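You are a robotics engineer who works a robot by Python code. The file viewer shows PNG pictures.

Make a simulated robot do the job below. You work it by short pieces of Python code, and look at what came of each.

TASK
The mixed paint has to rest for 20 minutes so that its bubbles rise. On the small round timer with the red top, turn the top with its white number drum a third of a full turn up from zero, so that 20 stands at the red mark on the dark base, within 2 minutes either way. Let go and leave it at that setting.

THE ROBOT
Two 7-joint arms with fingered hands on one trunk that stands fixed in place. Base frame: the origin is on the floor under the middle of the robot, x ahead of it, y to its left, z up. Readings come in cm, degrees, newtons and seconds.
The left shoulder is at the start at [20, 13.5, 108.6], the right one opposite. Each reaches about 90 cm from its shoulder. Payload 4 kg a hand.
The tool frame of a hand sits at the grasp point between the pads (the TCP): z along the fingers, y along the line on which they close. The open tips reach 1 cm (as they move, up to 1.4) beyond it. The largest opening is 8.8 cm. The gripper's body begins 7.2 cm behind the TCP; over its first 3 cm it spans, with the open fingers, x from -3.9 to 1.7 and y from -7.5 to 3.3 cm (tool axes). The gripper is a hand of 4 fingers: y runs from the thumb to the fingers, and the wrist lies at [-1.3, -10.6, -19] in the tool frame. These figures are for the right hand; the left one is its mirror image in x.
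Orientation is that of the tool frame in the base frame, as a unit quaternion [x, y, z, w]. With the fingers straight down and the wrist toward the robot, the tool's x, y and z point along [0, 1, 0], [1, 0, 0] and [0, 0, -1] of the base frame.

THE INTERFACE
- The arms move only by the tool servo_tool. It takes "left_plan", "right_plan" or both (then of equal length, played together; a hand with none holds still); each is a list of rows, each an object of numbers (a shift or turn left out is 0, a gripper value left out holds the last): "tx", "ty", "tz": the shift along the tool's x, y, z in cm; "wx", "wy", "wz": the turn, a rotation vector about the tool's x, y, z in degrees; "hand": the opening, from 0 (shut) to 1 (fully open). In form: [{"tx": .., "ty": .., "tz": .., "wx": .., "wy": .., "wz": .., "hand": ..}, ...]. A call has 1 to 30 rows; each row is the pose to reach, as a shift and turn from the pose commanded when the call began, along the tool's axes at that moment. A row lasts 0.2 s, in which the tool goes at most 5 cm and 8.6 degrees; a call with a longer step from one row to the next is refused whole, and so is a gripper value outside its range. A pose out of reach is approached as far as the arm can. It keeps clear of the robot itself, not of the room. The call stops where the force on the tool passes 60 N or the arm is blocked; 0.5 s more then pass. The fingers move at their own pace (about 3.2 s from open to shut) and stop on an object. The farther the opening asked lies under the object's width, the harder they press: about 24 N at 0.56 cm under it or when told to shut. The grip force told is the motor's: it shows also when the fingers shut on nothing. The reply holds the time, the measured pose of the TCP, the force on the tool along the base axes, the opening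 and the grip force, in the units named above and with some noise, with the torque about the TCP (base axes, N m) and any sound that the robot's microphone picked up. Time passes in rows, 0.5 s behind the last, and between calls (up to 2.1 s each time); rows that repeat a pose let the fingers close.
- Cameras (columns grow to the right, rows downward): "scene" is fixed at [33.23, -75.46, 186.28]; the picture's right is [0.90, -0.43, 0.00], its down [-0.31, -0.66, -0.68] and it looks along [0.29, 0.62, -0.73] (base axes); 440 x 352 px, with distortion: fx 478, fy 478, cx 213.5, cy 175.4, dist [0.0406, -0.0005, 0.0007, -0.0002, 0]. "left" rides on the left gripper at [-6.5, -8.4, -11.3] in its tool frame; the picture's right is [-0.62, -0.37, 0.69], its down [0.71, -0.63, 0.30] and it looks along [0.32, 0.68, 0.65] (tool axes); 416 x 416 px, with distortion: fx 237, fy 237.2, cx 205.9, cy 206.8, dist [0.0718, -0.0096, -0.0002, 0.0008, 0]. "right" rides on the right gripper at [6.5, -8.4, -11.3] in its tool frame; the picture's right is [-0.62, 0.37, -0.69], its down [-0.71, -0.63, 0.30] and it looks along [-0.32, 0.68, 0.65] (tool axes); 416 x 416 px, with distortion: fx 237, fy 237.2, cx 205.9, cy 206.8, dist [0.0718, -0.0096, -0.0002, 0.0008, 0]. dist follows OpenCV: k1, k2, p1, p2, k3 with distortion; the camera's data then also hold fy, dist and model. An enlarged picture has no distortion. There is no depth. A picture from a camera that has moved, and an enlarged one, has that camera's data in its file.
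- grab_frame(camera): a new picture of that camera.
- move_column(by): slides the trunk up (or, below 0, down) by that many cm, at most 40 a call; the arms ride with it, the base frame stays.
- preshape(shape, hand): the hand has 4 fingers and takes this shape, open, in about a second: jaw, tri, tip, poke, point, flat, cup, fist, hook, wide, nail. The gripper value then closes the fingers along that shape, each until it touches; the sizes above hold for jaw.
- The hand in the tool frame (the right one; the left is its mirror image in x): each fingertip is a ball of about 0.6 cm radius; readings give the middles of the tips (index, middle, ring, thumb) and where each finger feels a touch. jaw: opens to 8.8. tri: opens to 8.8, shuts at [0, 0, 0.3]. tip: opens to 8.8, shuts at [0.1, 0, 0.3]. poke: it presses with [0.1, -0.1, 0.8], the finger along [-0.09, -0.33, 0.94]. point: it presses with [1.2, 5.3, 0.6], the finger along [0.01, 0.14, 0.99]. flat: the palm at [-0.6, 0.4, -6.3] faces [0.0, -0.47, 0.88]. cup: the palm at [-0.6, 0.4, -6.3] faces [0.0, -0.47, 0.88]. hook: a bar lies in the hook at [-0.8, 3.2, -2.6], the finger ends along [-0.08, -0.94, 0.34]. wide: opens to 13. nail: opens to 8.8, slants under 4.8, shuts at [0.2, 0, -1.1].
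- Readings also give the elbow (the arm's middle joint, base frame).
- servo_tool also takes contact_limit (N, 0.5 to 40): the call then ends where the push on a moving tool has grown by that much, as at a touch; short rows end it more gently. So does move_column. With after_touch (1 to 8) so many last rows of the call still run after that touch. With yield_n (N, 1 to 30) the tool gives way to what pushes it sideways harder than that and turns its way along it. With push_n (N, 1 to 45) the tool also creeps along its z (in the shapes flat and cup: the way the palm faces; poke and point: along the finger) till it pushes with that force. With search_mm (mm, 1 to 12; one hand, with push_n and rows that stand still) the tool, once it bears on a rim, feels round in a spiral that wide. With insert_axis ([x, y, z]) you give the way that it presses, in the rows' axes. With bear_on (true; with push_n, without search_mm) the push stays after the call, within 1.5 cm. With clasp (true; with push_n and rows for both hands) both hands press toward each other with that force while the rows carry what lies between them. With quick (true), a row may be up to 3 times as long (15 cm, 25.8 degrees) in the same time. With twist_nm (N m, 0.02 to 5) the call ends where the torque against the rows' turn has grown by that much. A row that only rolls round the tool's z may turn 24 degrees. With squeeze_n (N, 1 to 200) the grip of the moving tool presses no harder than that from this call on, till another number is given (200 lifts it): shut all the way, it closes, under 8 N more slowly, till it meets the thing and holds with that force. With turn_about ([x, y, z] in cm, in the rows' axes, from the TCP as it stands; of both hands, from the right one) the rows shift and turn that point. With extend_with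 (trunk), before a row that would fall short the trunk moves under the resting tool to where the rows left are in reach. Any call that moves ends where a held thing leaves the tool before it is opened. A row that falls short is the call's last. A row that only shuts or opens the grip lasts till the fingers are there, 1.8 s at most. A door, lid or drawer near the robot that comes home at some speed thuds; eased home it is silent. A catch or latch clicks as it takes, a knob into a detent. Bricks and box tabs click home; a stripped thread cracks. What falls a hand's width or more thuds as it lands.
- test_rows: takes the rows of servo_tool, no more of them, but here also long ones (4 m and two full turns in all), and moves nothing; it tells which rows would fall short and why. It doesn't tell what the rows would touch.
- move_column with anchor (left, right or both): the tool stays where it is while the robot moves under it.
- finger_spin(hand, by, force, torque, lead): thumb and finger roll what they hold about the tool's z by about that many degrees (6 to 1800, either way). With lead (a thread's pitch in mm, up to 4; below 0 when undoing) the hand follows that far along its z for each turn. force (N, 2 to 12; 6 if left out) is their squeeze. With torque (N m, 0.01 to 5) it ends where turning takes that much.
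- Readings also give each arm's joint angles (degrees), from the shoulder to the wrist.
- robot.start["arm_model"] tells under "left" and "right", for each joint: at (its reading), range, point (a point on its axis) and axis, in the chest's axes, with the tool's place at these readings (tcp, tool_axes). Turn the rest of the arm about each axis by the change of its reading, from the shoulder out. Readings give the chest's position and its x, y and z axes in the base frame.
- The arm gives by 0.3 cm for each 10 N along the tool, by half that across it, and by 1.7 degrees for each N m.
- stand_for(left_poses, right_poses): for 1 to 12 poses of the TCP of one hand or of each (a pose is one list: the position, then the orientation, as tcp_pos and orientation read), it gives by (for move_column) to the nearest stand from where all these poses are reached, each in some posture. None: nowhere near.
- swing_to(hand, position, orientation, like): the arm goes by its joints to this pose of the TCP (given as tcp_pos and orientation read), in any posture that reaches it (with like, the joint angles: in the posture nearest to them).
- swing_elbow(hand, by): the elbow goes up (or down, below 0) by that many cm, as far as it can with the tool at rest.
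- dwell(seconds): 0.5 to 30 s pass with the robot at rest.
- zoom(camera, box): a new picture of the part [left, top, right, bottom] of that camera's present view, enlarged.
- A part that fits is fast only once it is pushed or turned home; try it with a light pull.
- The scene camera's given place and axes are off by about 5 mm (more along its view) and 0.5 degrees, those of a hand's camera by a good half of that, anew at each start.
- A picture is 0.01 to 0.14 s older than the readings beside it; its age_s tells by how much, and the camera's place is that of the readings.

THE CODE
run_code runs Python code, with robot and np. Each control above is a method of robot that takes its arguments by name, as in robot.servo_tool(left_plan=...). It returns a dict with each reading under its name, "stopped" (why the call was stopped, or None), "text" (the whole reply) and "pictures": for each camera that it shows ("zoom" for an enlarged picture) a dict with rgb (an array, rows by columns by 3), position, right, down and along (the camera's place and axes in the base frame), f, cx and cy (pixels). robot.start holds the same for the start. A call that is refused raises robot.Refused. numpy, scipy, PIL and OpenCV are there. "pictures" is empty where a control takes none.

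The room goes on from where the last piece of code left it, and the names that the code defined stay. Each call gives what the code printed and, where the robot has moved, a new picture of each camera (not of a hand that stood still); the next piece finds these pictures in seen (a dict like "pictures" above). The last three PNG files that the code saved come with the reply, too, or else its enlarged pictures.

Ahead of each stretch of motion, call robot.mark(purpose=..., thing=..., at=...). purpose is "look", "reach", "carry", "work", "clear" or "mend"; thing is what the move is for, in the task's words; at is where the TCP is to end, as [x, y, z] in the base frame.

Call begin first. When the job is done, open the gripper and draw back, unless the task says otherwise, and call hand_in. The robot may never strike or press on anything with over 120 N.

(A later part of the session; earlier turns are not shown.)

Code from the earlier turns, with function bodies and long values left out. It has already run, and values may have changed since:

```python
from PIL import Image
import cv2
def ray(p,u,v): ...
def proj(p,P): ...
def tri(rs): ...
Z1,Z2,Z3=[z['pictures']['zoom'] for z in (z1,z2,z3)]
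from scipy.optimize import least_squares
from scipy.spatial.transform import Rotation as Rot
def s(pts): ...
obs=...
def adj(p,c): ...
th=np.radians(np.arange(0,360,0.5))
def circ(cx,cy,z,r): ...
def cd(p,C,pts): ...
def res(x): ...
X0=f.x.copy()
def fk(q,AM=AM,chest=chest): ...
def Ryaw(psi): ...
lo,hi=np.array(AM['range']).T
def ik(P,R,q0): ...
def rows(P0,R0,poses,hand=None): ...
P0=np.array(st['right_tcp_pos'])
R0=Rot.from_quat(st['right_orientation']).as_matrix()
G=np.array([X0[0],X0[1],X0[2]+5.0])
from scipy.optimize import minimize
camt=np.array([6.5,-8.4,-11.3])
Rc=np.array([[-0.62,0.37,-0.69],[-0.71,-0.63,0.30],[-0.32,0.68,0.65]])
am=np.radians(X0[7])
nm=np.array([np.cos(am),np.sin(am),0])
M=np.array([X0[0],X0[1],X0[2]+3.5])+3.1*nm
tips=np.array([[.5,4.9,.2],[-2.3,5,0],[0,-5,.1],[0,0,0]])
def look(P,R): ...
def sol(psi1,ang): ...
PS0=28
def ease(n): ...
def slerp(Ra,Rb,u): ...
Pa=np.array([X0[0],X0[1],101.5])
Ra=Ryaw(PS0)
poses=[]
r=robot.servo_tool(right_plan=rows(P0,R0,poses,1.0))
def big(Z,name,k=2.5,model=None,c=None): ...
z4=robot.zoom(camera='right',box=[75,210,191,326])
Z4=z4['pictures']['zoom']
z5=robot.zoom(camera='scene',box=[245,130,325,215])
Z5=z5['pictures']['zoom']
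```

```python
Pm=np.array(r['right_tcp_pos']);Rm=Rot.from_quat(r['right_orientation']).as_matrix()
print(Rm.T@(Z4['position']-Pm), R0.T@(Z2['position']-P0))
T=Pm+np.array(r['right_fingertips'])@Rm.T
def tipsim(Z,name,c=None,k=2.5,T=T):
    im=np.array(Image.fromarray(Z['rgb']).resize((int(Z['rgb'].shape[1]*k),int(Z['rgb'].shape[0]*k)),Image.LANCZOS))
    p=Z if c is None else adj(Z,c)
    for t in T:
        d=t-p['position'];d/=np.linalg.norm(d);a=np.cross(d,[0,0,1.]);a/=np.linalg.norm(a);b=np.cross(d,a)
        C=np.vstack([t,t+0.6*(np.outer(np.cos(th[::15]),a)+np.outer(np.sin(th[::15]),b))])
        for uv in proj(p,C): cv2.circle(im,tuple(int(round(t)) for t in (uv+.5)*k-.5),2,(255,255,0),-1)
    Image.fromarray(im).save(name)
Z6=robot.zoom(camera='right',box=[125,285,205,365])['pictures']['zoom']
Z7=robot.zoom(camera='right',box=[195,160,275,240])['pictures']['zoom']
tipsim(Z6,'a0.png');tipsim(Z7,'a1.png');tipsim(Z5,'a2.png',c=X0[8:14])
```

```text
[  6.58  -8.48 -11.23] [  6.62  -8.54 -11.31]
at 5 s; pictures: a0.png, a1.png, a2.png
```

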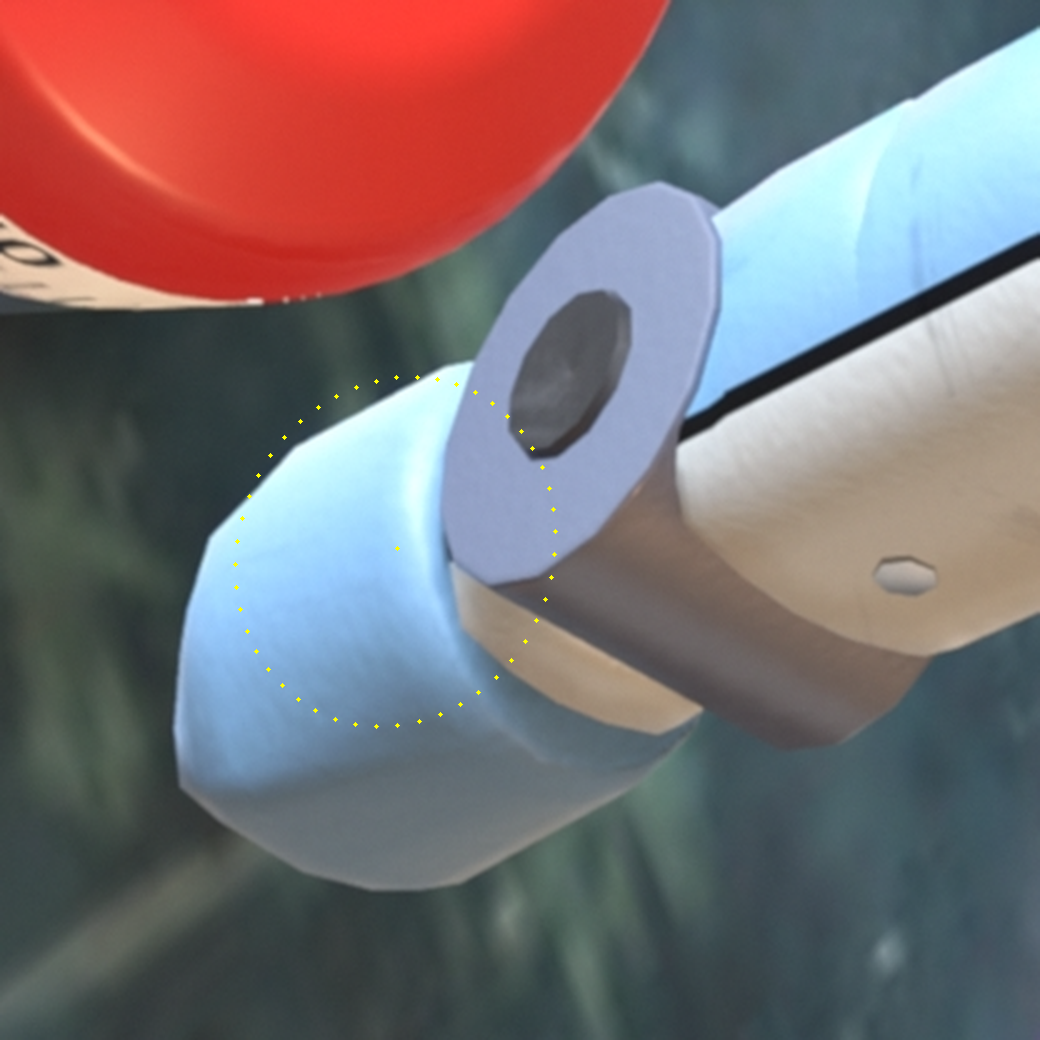

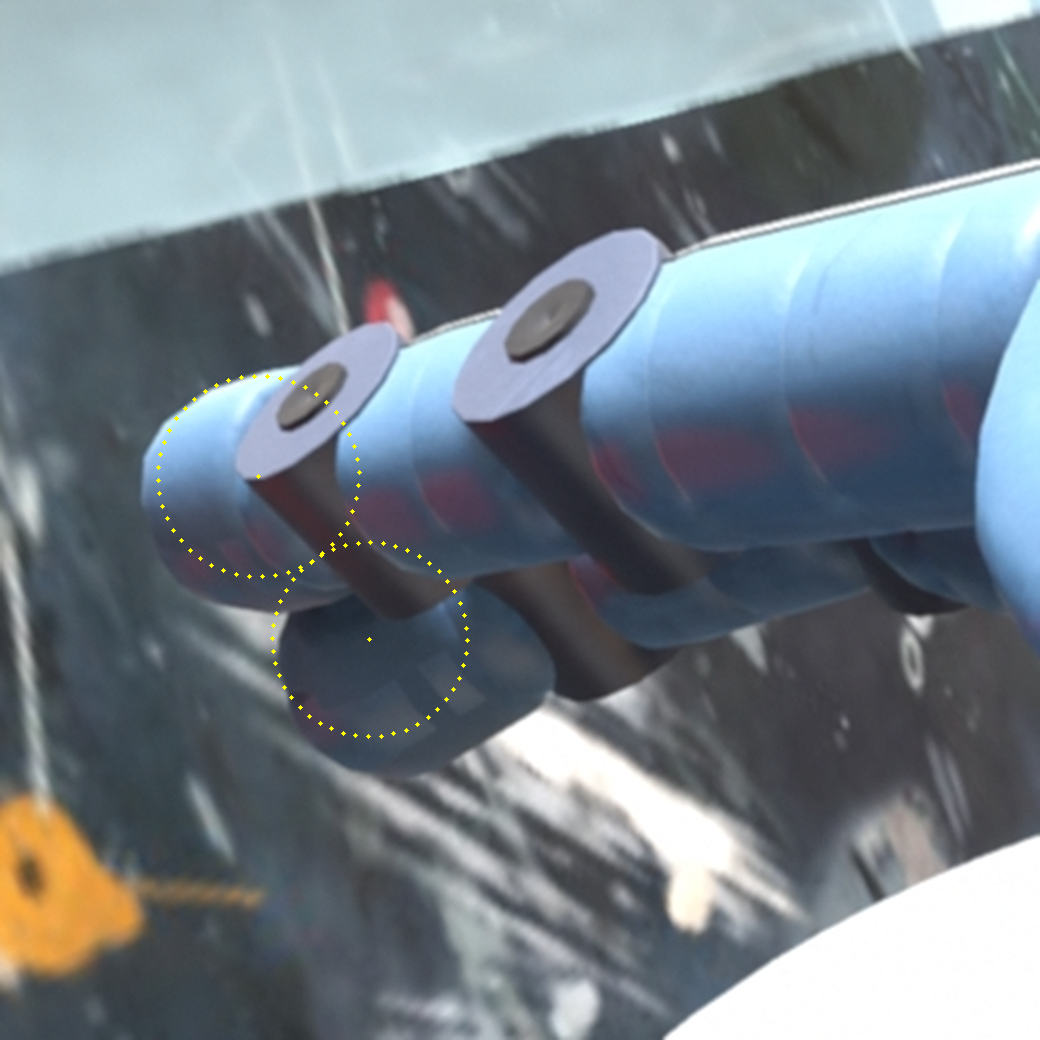

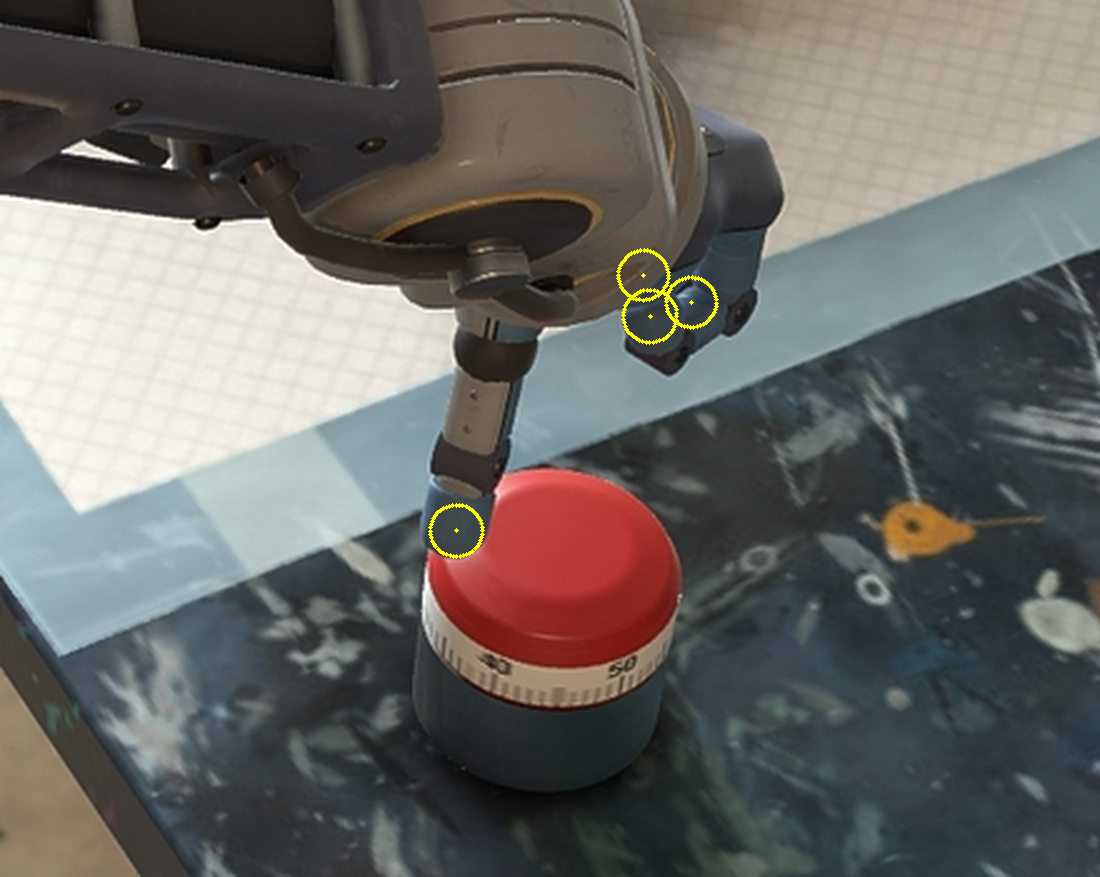

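```python
def brief(r):
    print('\n'.join(l for l in r['text'].split('\n') if not l.startswith(('left_','chest','trunk'))));print('stopped',r['stopped'])
G=np.array([83.6,-9.73,95.4])
robot.mark(purpose='reach',thing='red top of the timer with its number drum',at=G.tolist())
poses=[(Pm+(G-Pm)*u,Ra) for u in ease(6)]+[(G,Ra)]*3
r=robot.servo_tool(right_plan=rows(Pm,Ra,poses,[1,1,1,1,1,1,0,0,0]),squeeze_n=20);brief(r)
```

```text
time_s: 8.7
right_tcp_pos: [83.7, -9.81, 95.45]
right_orientation: [0.515, 0.857, -0.001, -0.001]
right_ft_force: [0.0, 1.0, 0.4]
right_mean force: [-0.25, -0.59, -0.07]
right_moment: [0.0, 0.07, 0.02]
right_grip_width: 5.09
right_grasp_force: 20.2
right_shape: tri
right_fingertips: [[0.75, 3.32, 0.31], [-0.68, 3.4, 0.29], [-2.12, -0.6, -5.17], [0.0, -3.34, 0.37]]
right_touch: [[0.68, 3.12, 0.23], [-0.74, 3.13, 0.35], -, [0.05, -2.99, 0.42]]
right_joint angles: [11.0, 45.1, 13.4, 85.2, 26.6, 20.5, -54.7]
right_elbow: [47.52, -17.81, 131.42]
right joints allow a turn about the tool's z of: [140.0, -80.0]
stopped None
at 9 s; pictures: scene, right
```

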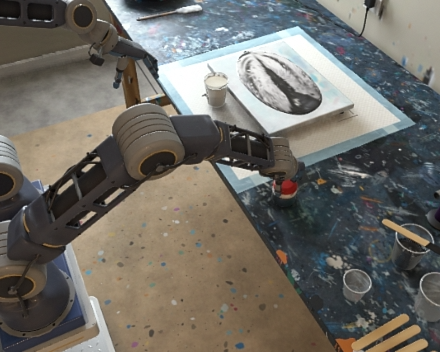

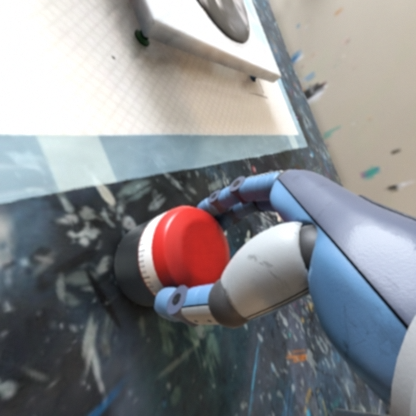

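```python
rg=r
Z8=robot.zoom(camera='right',box=[105,195,240,330])['pictures']['zoom']
Z9=robot.zoom(camera='scene',box=[255,160,315,220])['pictures']['zoom']
Z10=robot.zoom(camera='left',box=[335,0,415,70])['pictures']['zoom']
big(Z8,'a0.png');big(Z9,'a1.png');big(Z10,'a2.png')
```

```text
at 9 s; pictures: a0.png, a1.png, a2.png
```

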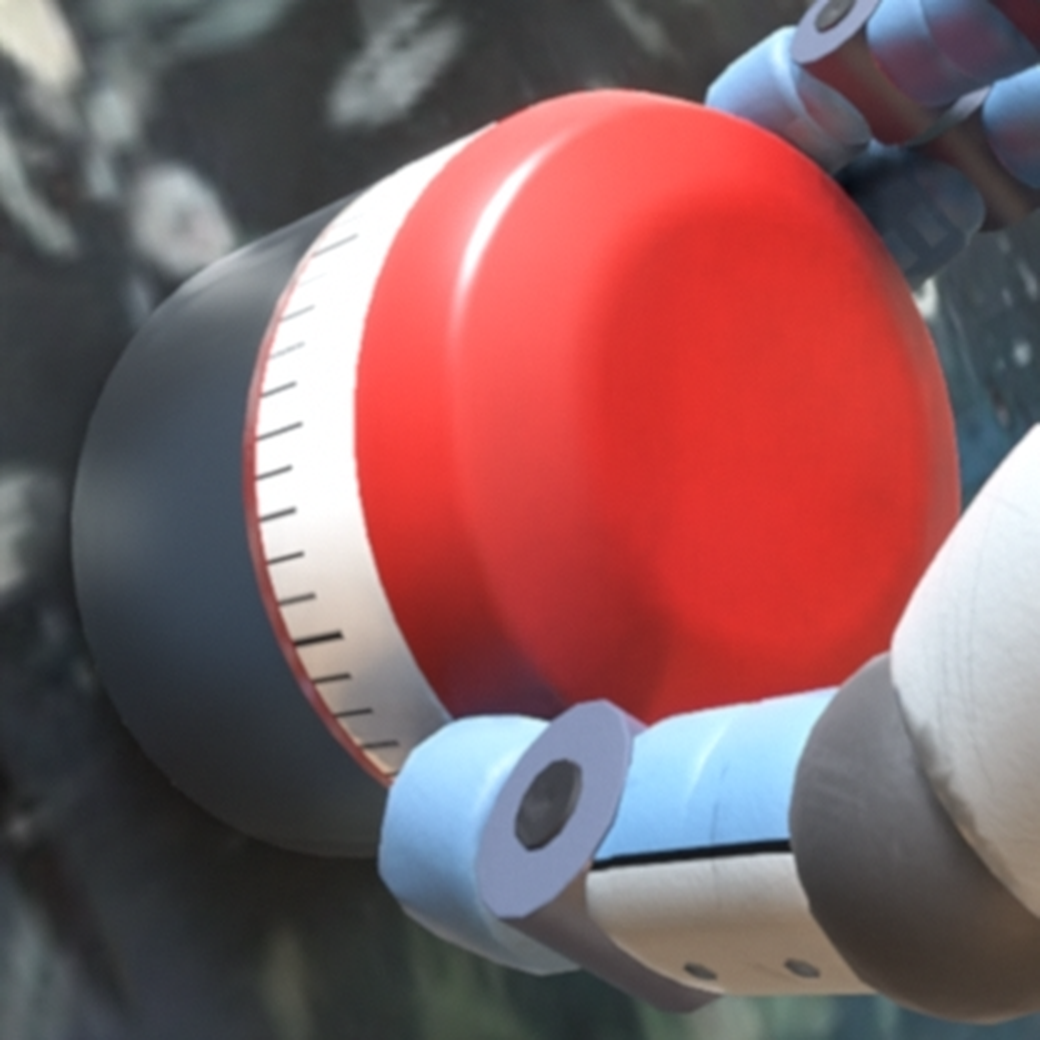

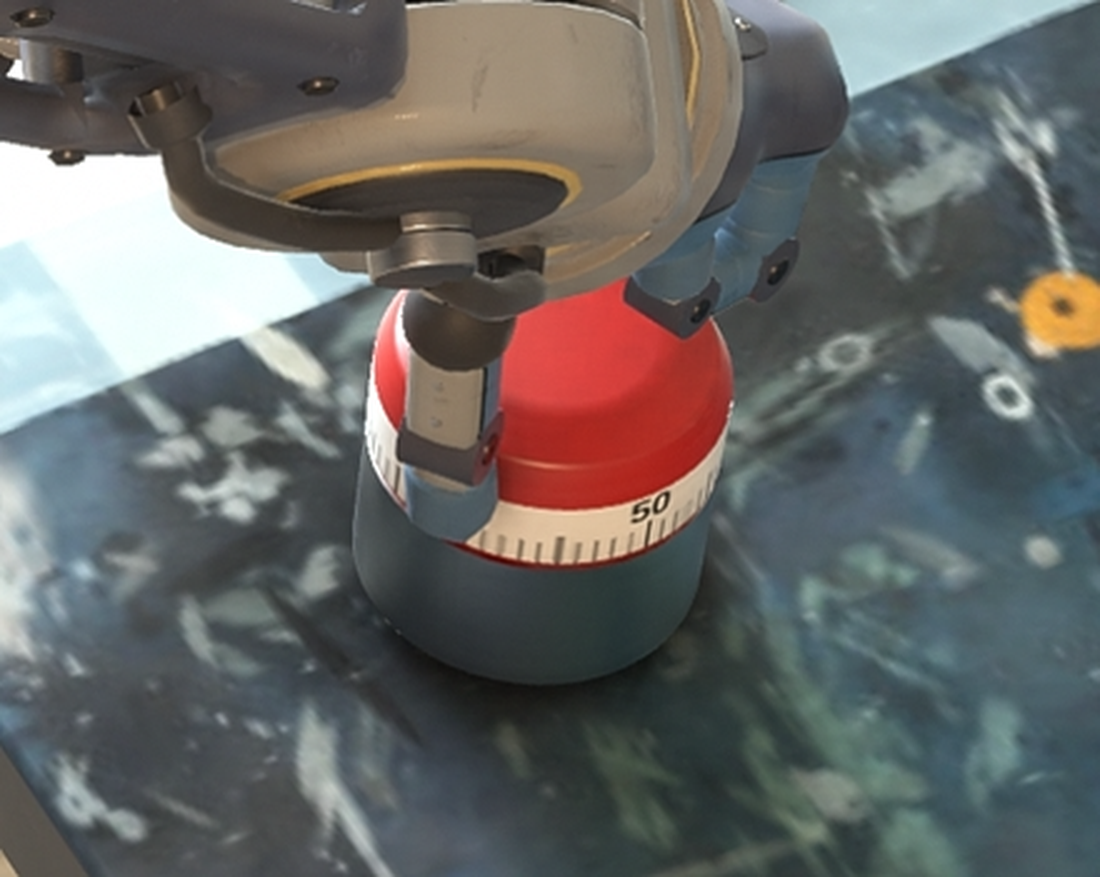

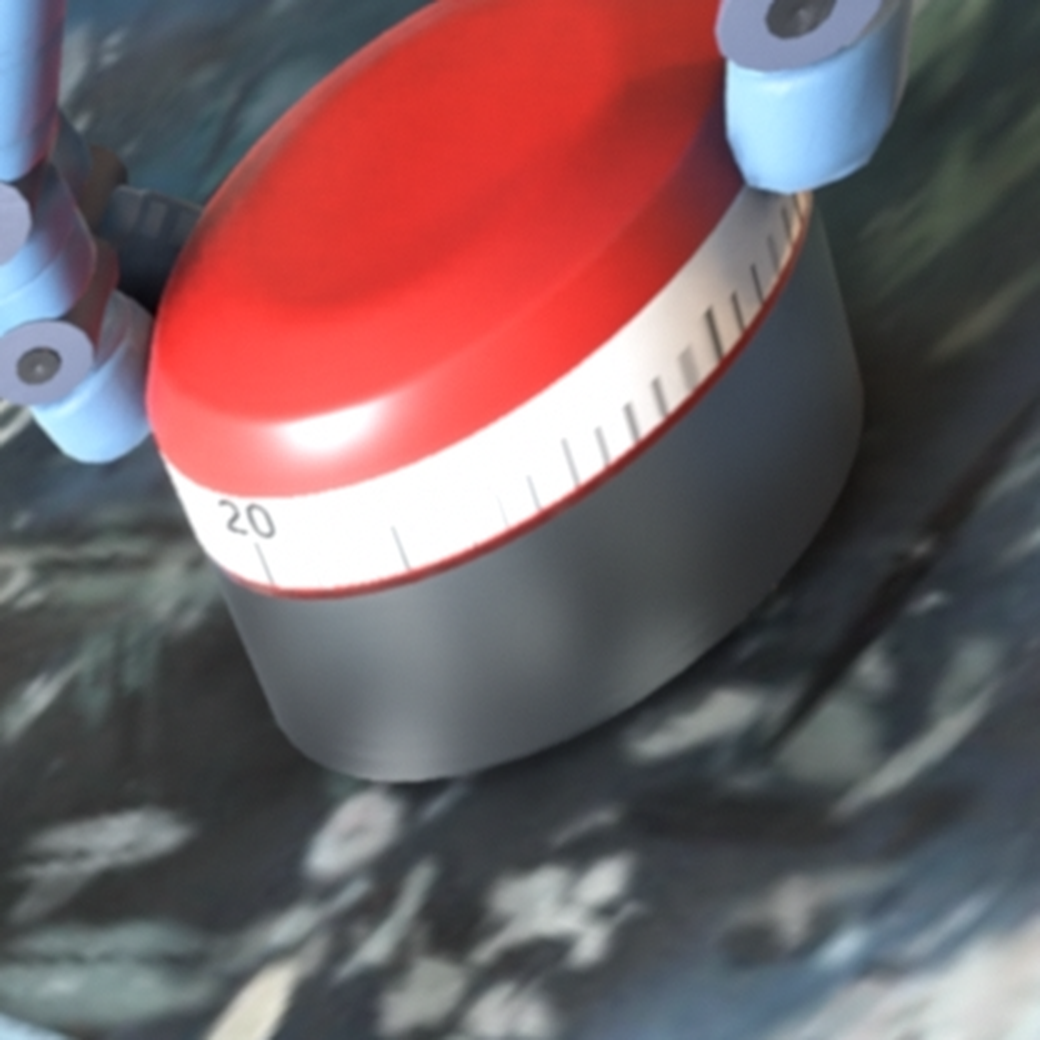

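```python
robot.mark(purpose='work',thing='turn the timer top from 0 to 20',at=G.tolist())
plan=[dict(wz=0.0)]*2+[dict(wz=float(28*u)) for u in ease(6)]
r=robot.servo_tool(right_plan=plan,push_n=12,bear_on=True,turn_about=[0,0.1,0]);brief(r)
def views():
    A=robot.zoom(camera='right',box=[105,195,240,330])['pictures']['zoom']
    B=robot.zoom(camera='scene',box=[255,160,315,220])['pictures']['zoom']
    C=robot.zoom(camera='left',box=[335,0,415,70])['pictures']['zoom']
    big(A,'a0.png');big(B,'a1.png');big(C,'a2.png');return A,B,C
V1=views()
```

```text
time_s: 10.8
right_tcp_pos: [83.76, -9.75, 95.31]
right_orientation: [0.706, 0.708, 0.001, 0.0]
right_ft_force: [-1.8, -1.6, 11.5]
right_still pressing with: 12
right_moment: [0.0, 0.13, 0.01]
right_grip_width: 5.02
right_grasp_force: 20.1
right_shape: tri
right_fingertips: [[0.72, 3.26, 0.23], [-0.78, 3.31, 0.28], [-2.09, -0.49, -5.37], [-0.12, -3.38, 0.23]]
right_touch: [[0.74, 2.96, 0.29], [-0.72, 2.99, 0.27], -, [-0.02, -3.14, 0.2]]
right_joint angles: [-11.7, 42.9, -13.4, 90.3, 32.2, 11.9, -24.8]
right_elbow: [46.81, -8.76, 132.78]
right joints allow a turn about the tool's z of: [110.0, -100.0]
stopped None
at 11 s; pictures: scene, right, a0.png, a1.png, a2.png
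```

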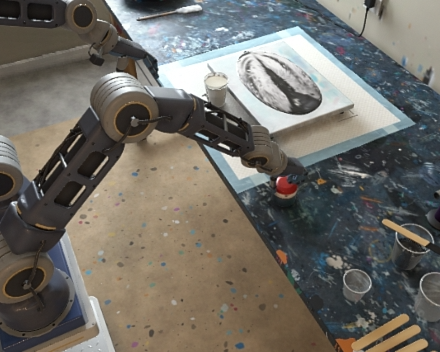

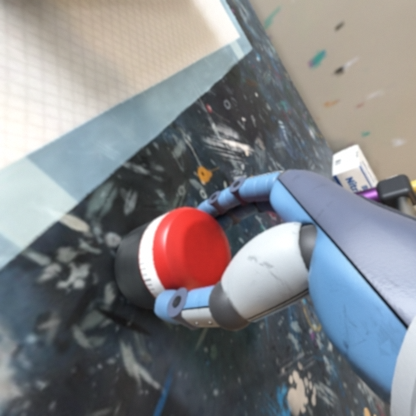

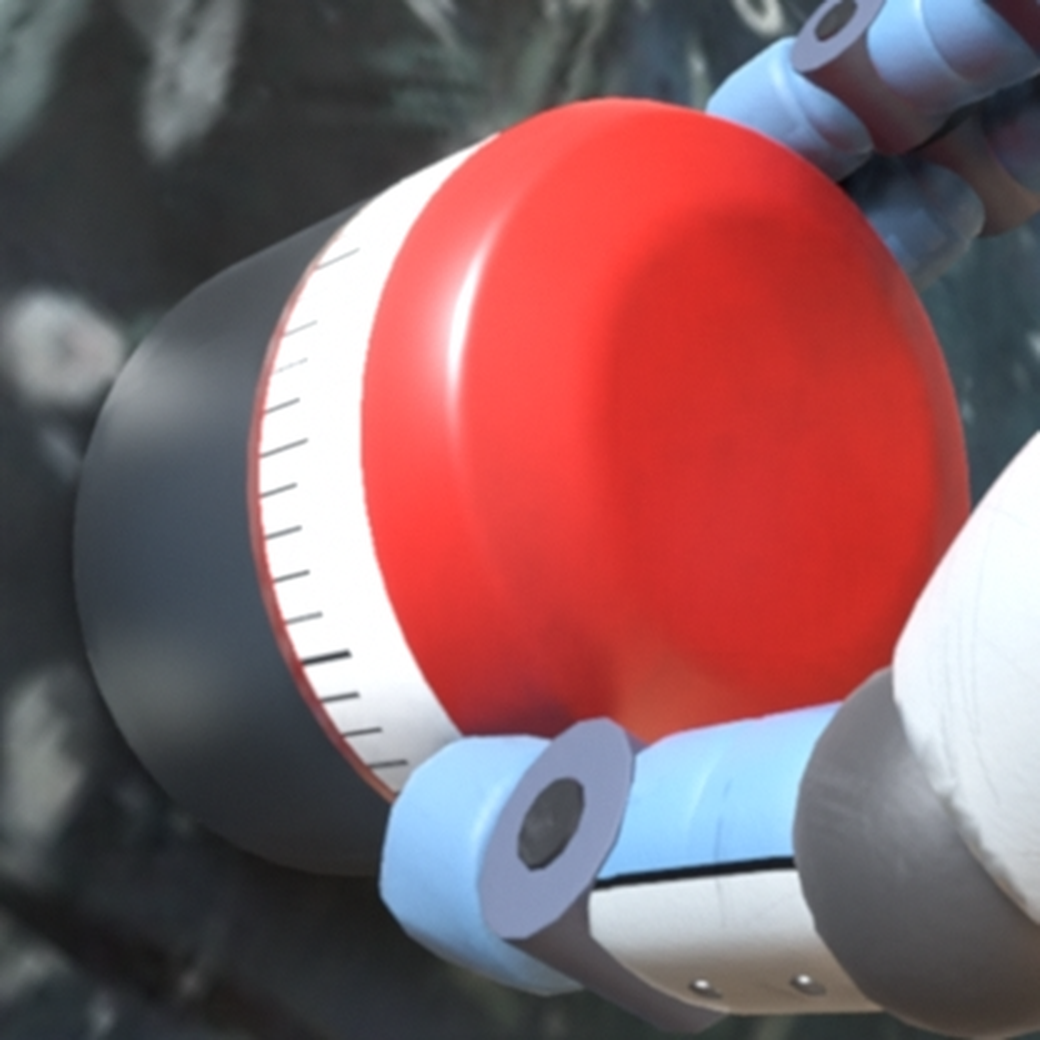

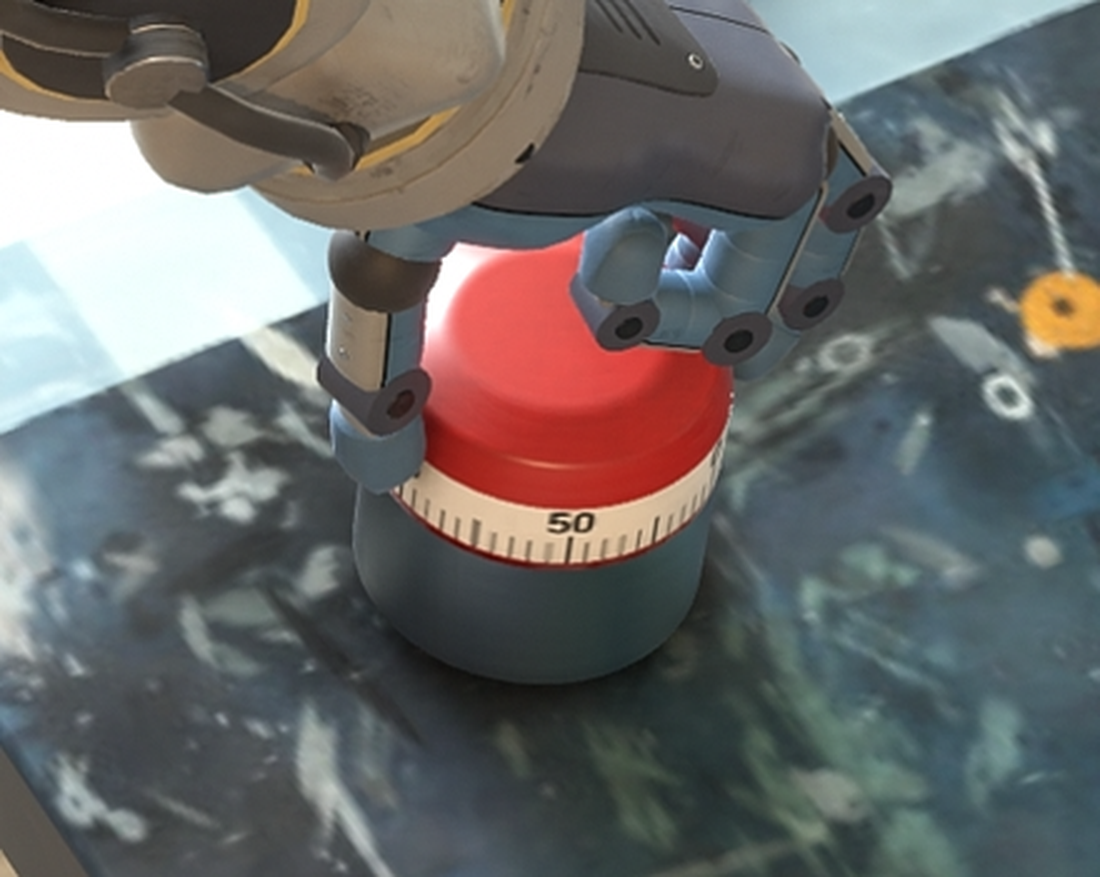

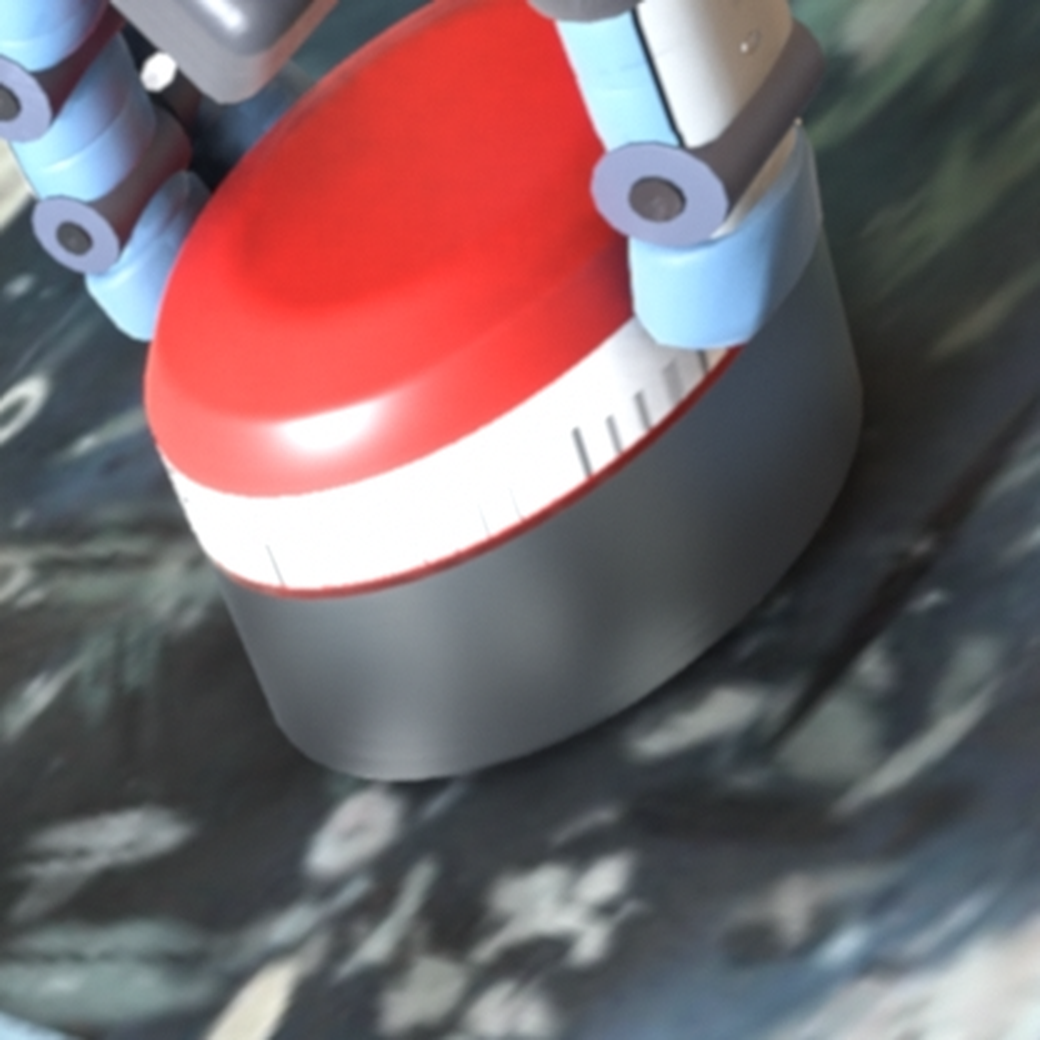

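```python
def drum(Z,c,ticks,model=X0):
    p=adj(Z,c);cx,cy,z0,h1,h2,r_,rb,a0=model[:8]
    def rr(x):
        o=[]
        for m,uv in ticks.items():
            a=np.radians(x[0]+6*m);o+=list(proj(p,[cx+x[1]+r_*np.cos(a),cy+x[2]+r_*np.sin(a),z0+h1])[0]-s(uv))
        return np.r_[o,x[1:]/0.1]
    g=min((least_squares(rr,[a,0,0]) for a in(-30,-90,-150)),key=lambda g:g.cost);return g.x,a0-g.x[0],g.cost
print(drum(Z1,X0[8:14],obs[0]['ticks']))
print(drum(V1[1],X0[8:14],{45:(475,546),50:(569,563),55:(656,543)}))
q=np.array(rg['right_joint angles'])
for psi in range(28,-97,-4):
    q,e=ik(G,Ryaw(psi),q)
    if psi%12==0: E=fk(q)[2][3];print(psi,q,E,np.linalg.norm(E-Z3['position']).round(1))
plan=[dict(wz=float(93*u)) for u in ease(18)]
t=robot.test_rows(right_plan=plan);print(t['text'])
big(robot.zoom(camera='scene',box=[40,0,200,140])['pictures']['zoom'],'a0.png')
```

```text
(array([-27.7 ,   0.05,  -0.03]), np.float64(0.5778257753335296), np.float64(0.49039008397136685))
(array([-54.88,   0.02,  -0.01]), np.float64(27.763530265486306), np.float64(0.11501082558188926))
24 [  8.95  44.15  10.9   86.33  27.52  18.65 -51.07] [ 47.5  -17.01 131.89] 30.9
12 [ -0.16  42.38   0.11  88.97  29.9   14.12 -38.63] [ 47.04 -13.31 132.69] 27.4
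0 [-12.17  42.6  -14.32  90.15  32.14  12.83 -24.45] [ 46.64  -8.58 132.66] 22.8
-12 [-24.68  45.65 -30.15  89.84  33.9   15.14  -8.9 ] [ 46.25  -3.38 131.46] 17.5
-24 [-34.68  51.15 -44.23  88.04  34.9   20.74   7.21] [ 45.94   1.41 129.1 ] 12.6
-36 [-40.92  57.62 -55.03  84.8   35.07  28.82  22.93] [ 45.87   5.01 126.07] 9.3
-48 [-43.77  63.69 -62.69  80.18  34.57  38.49  37.69] [ 46.17   7.11 123.01] 8.6
-60 [-44.05  68.71 -67.87  74.22  33.79  49.13  51.3 ] [ 46.91   7.86 120.35] 9.7
-72 [-42.37  72.62 -71.21  66.93  33.11  60.38  63.93] [ 48.06   7.45 118.19] 11.6
-84 [-39.08  75.64 -73.16  58.16  32.88  72.11  75.97] [ 49.58   6.04 116.46] 13.8
-96 [-34.17  78.1  -73.99  47.39  33.37  84.36  88.03] [ 51.39   3.6  115.  ] 16.6
every row is in reach
right fingertips at the last pose, as now bent (base frame): [[84.2, -13.1, 94.3], [82.7, -13.0, 94.3], [81.6, -9.2, 100.0], [83.8, -6.3, 94.4]]
at 11 s; pictures: scene, a0.png
```

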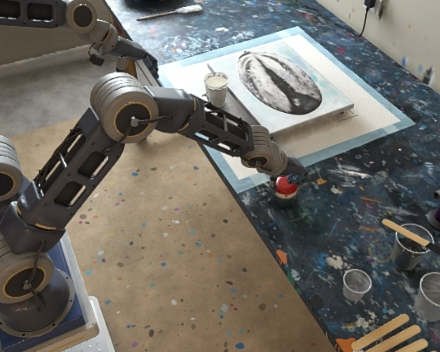

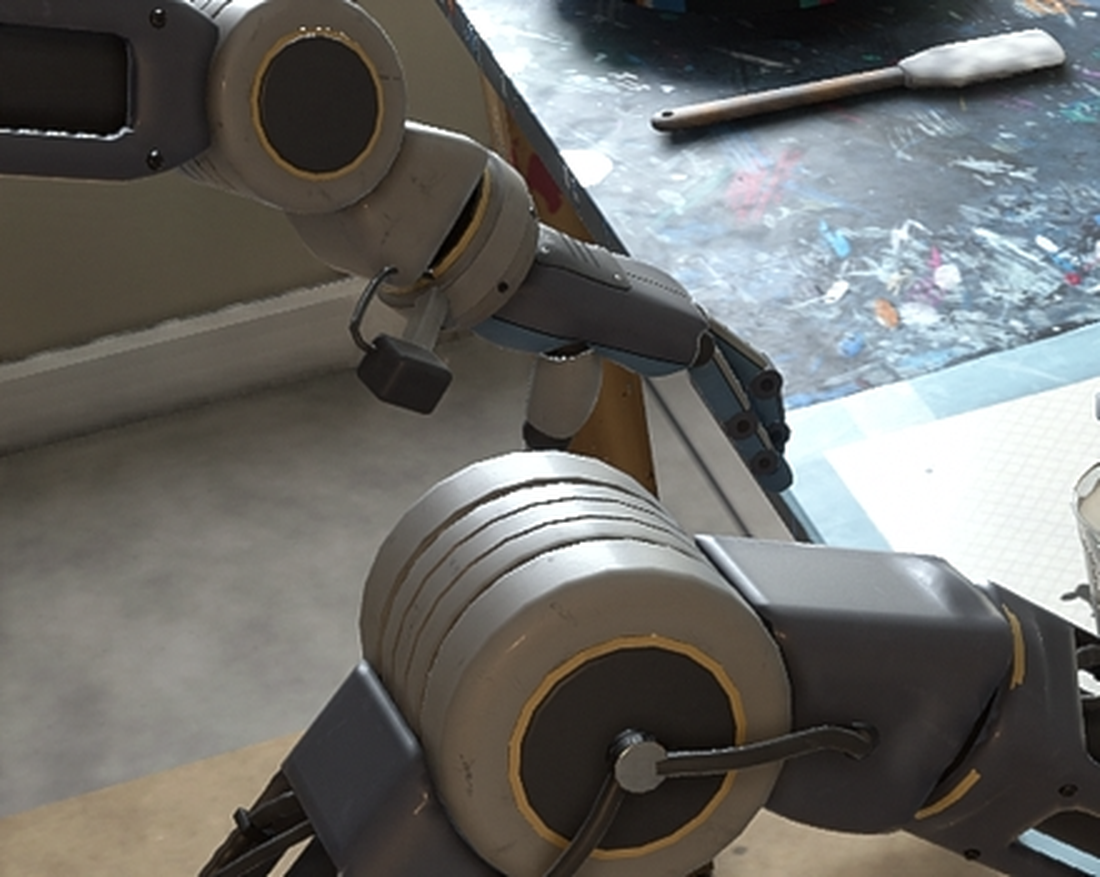

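```python
print([k for k in t.keys()])
PL=np.array(r['left_tcp_pos']);RL=Rot.from_quat(r['left_orientation']).as_matrix()
E=np.array(r['right_elbow']);d=E-Z3['position'];L=np.linalg.norm(d);d/=L
poses=[(PL+d*k,RL) for k in range(1,21)]
print(L);print(robot.test_rows(left_plan=rows(PL,RL,poses))['text'])
```

```text
['stopped', 'text', 'every row is in reach', 'right fingertips at the last pose, as now bent (base frame)', 'pictures']
22.954955891920157
left hand would fall short: row 17, 18, 19, 20 (row 17: the arm would meet the other arm; short by 0.9 cm and 0.0 degrees; the last pose is in reach with the trunk moved by -10.0 cm; with extend_with the robot looks for a place from which the rows are in reach)
left fingertips at the last pose, as now bent (base frame): [[60.2, 0.2, 120.5], [60.3, 1.6, 120.4], [60.3, 3.0, 120.7], [50.3, 0.7, 120.6]]
at 11 s; pictures: scene
```

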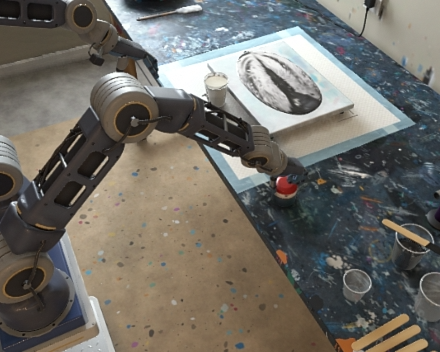

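```python
PL2=PL+[0,8,0]
robot.mark(purpose='clear',thing="left hand, out of the way of the right elbow for the timer's turn",at=PL2.tolist())
r=robot.servo_tool(left_plan=rows(PL,RL,[(PL+(PL2-PL)*u,slerp(RL,Ryaw(-15),u)) for u in ease(5)]));brief(r)
assert r['stopped'] is None
robot.mark(purpose='work',thing='turn the timer top from 0 to 20',at=G.tolist())
r=robot.servo_tool(right_plan=[dict(wz=float(93*u)) for u in ease(18)],push_n=12,bear_on=True,turn_about=[0,0.05,0]);brief(r)
V2=views()
```

```text
time_s: 12.8
right_tcp_pos: [83.76, -9.78, 95.32]
right_orientation: [0.707, 0.707, 0.0, 0.001]
right_ft_force: [-2.5, 0.0, 12.6]
right_still pressing with: 12
right_moment: [0.01, 0.09, 0.05]
right_grip_width: 4.98
right_grasp_force: 20.2
right_shape: tri
right_fingertips: [[0.72, 3.26, 0.23], [-0.67, 3.22, 0.26], [-2.07, -0.26, -5.48], [-0.06, -3.39, 0.17]]
right_touch: [[0.71, 2.98, 0.33], [-0.71, 2.97, 0.32], -, [-0.06, -3.08, 0.21]]
right_joint angles: [-11.7, 42.9, -13.6, 90.3, 32.2, 11.9, -24.7]
right_elbow: [46.89, -8.78, 132.58]
left joints allow a turn about the tool's z of: [130.0, -220.0]
stopped None
time_s: 16.6
right_tcp_pos: [83.69, -9.64, 95.18]
right_orientation: [1.0, -0.023, 0.004, 0.001]
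right_ft_force: [-1.4, 0.1, 12.9]
right_still pressing with: 12
right_moment: [0.09, -0.01, -0.01]
right_grip_width: 4.97
right_grasp_force: 19.8
right_shape: tri
right_fingertips: [[0.71, 3.4, 0.29], [-0.86, 3.45, 0.25], [-2.07, -0.26, -5.48], [-0.13, -3.41, 0.18]]
right_touch: [[0.65, 3.15, 0.28], [-0.65, 2.95, 0.28], -, [0.01, -3.07, 0.2]]
right_joint angles: [-35.9, 77.8, -73.8, 50.6, 33.2, 80.3, 85.2]
right_elbow: [50.61, 4.63, 115.3]
right joints allow a turn about the tool's z of: [20.0, -200.0]
stopped None
at 17 s; pictures: scene, right, left, a0.png, a1.png, a2.png
```

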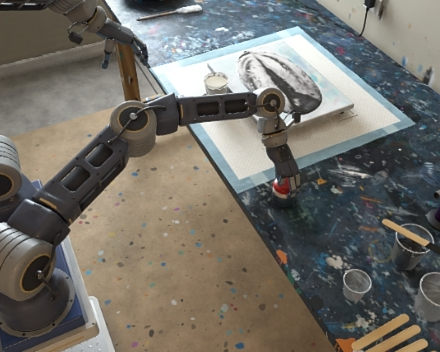

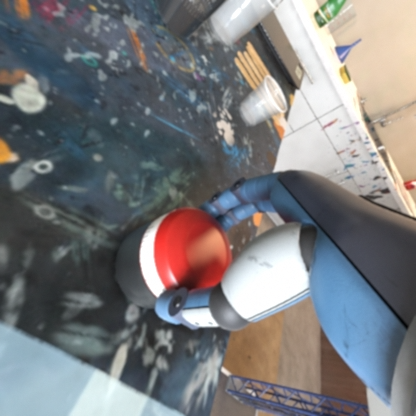

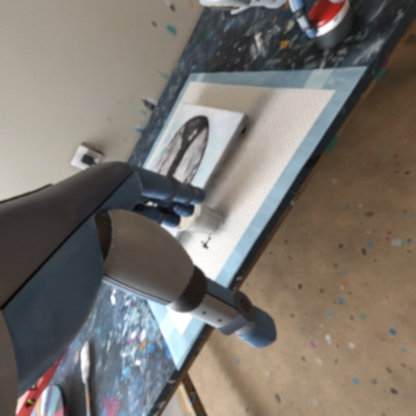

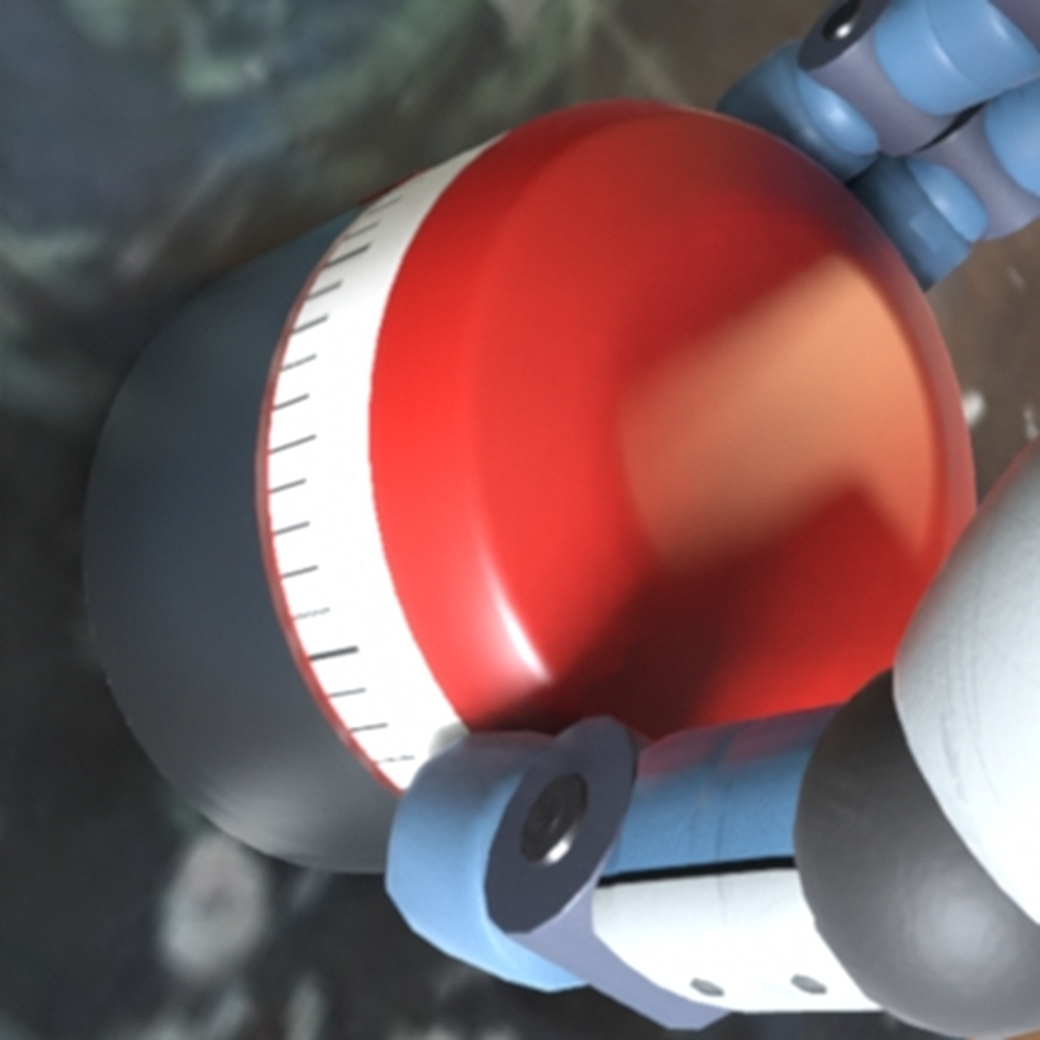

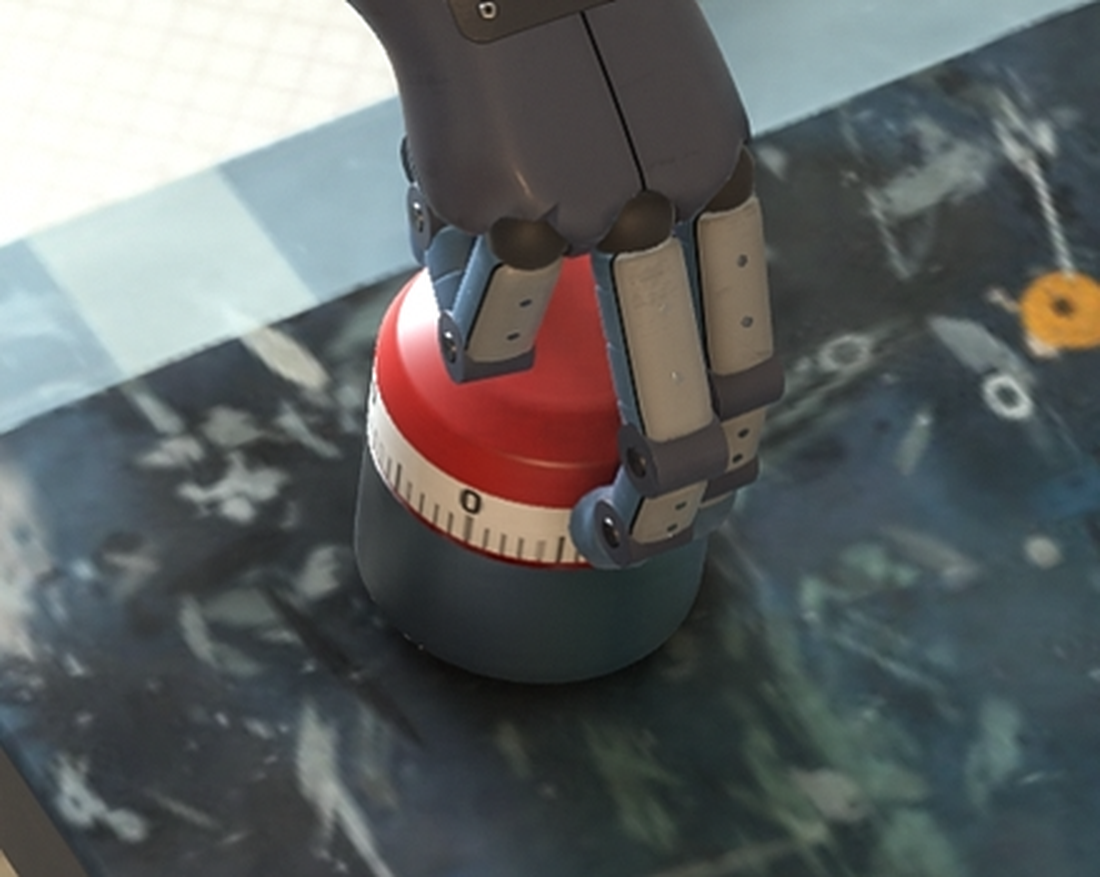

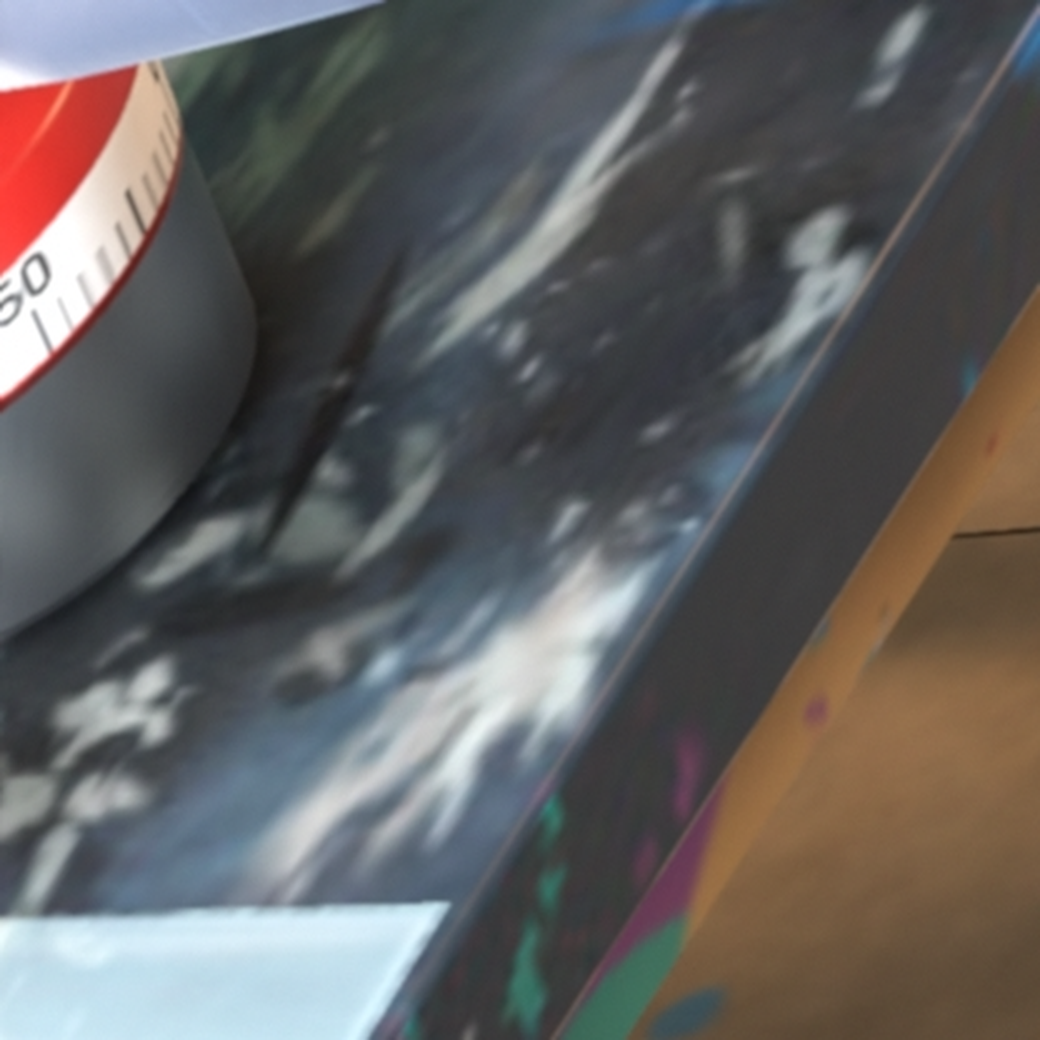

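```python
print(drum(V2[1],X0[8:14],{55:(398,491),0:(468,542),5:(560,563)}))
Z=robot.zoom(camera='right',box=[125,190,195,260])['pictures']['zoom'];big(Z,'a0.png')
P1=np.array(r['right_tcp_pos']);R1=Rot.from_quat(r['right_orientation']).as_matrix()
for nm_,uv,z in (('small cup rim',(357,281),96),('stick end',(385,222),101),('cup2 rim',(413,238),101)):
    o,d=ray(adj(seen['scene'],X0[8:14]),*uv);print(nm_,o+d*(z-o[2])/d[2])
Pw=np.array([86.7,-21.5,106.0]);Rw=Rot.from_rotvec(np.radians([11,-5,-8])).as_matrix()@Ryaw(-94)
print(look(Pw,Rw),ik(Pw,Rw,np.array(r['right_joint angles'])))
def bez(u):
    a=P1+[0,0,.15];b=P1+[0,0,9];c=P1+[0.3,-1,10.5]
    return (1-u)**3*a+3*(1-u)**2*u*b+3*(1-u)*u*u*c+u**3*Pw
out=[(bez(u),slerp(R1,Rw,u**2.5)) for u in ease(11)]
print(np.array([p-P1 for p,_ in out]))
plan=rows(P1,R1,[(P1+[0,0,.15],R1)]+out,1.0);plan[0]=dict(hand=1.0)
print(robot.test_rows(right_plan=plan)['text'])
```

```text
(array([-147.71,    0.02,   -0.  ]), np.float64(120.58871681079647), np.float64(0.10622861736601046))
small cup rim [ 82.57 -40.26  96.  ]
stick end [ 94.46 -32.92 101.  ]
cup2 rim [ 96.97 -38.92 101.  ]
(np.float64(70.48906303203424), np.float64(-0.539929618147857), np.float64(0.6830164623922712), np.float64(20.096683954954216), array([ 93.58, -16.91, 119.12])) (array([ -9.84,  70.53, -69.96,  23.72,  38.57,  95.95,  86.76]), np.float64(0.003966510195652234))
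[[  0.    -0.     0.68]
 [  0.01  -0.02   2.12]
 [  0.04  -0.13   4.11]
 [  0.13  -0.48   6.18]
 [  0.33  -1.25   7.97]
 [  0.69  -2.63   9.27]
 [  1.2   -4.64  10.08]
 [  1.81  -7.07  10.52]
 [  2.41  -9.46  10.72]
 [  2.85 -11.21  10.8 ]
 [  3.01 -11.86  10.82]]
every row is in reach
right fingertips at the last pose, as now bent (base frame): [[86.8, -24.9, 104.5], [85.3, -24.6, 104.4], [84.3, -21.8, 110.7], [87.4, -18.3, 105.9]]
at 17 s; pictures: scene, a0.png
```

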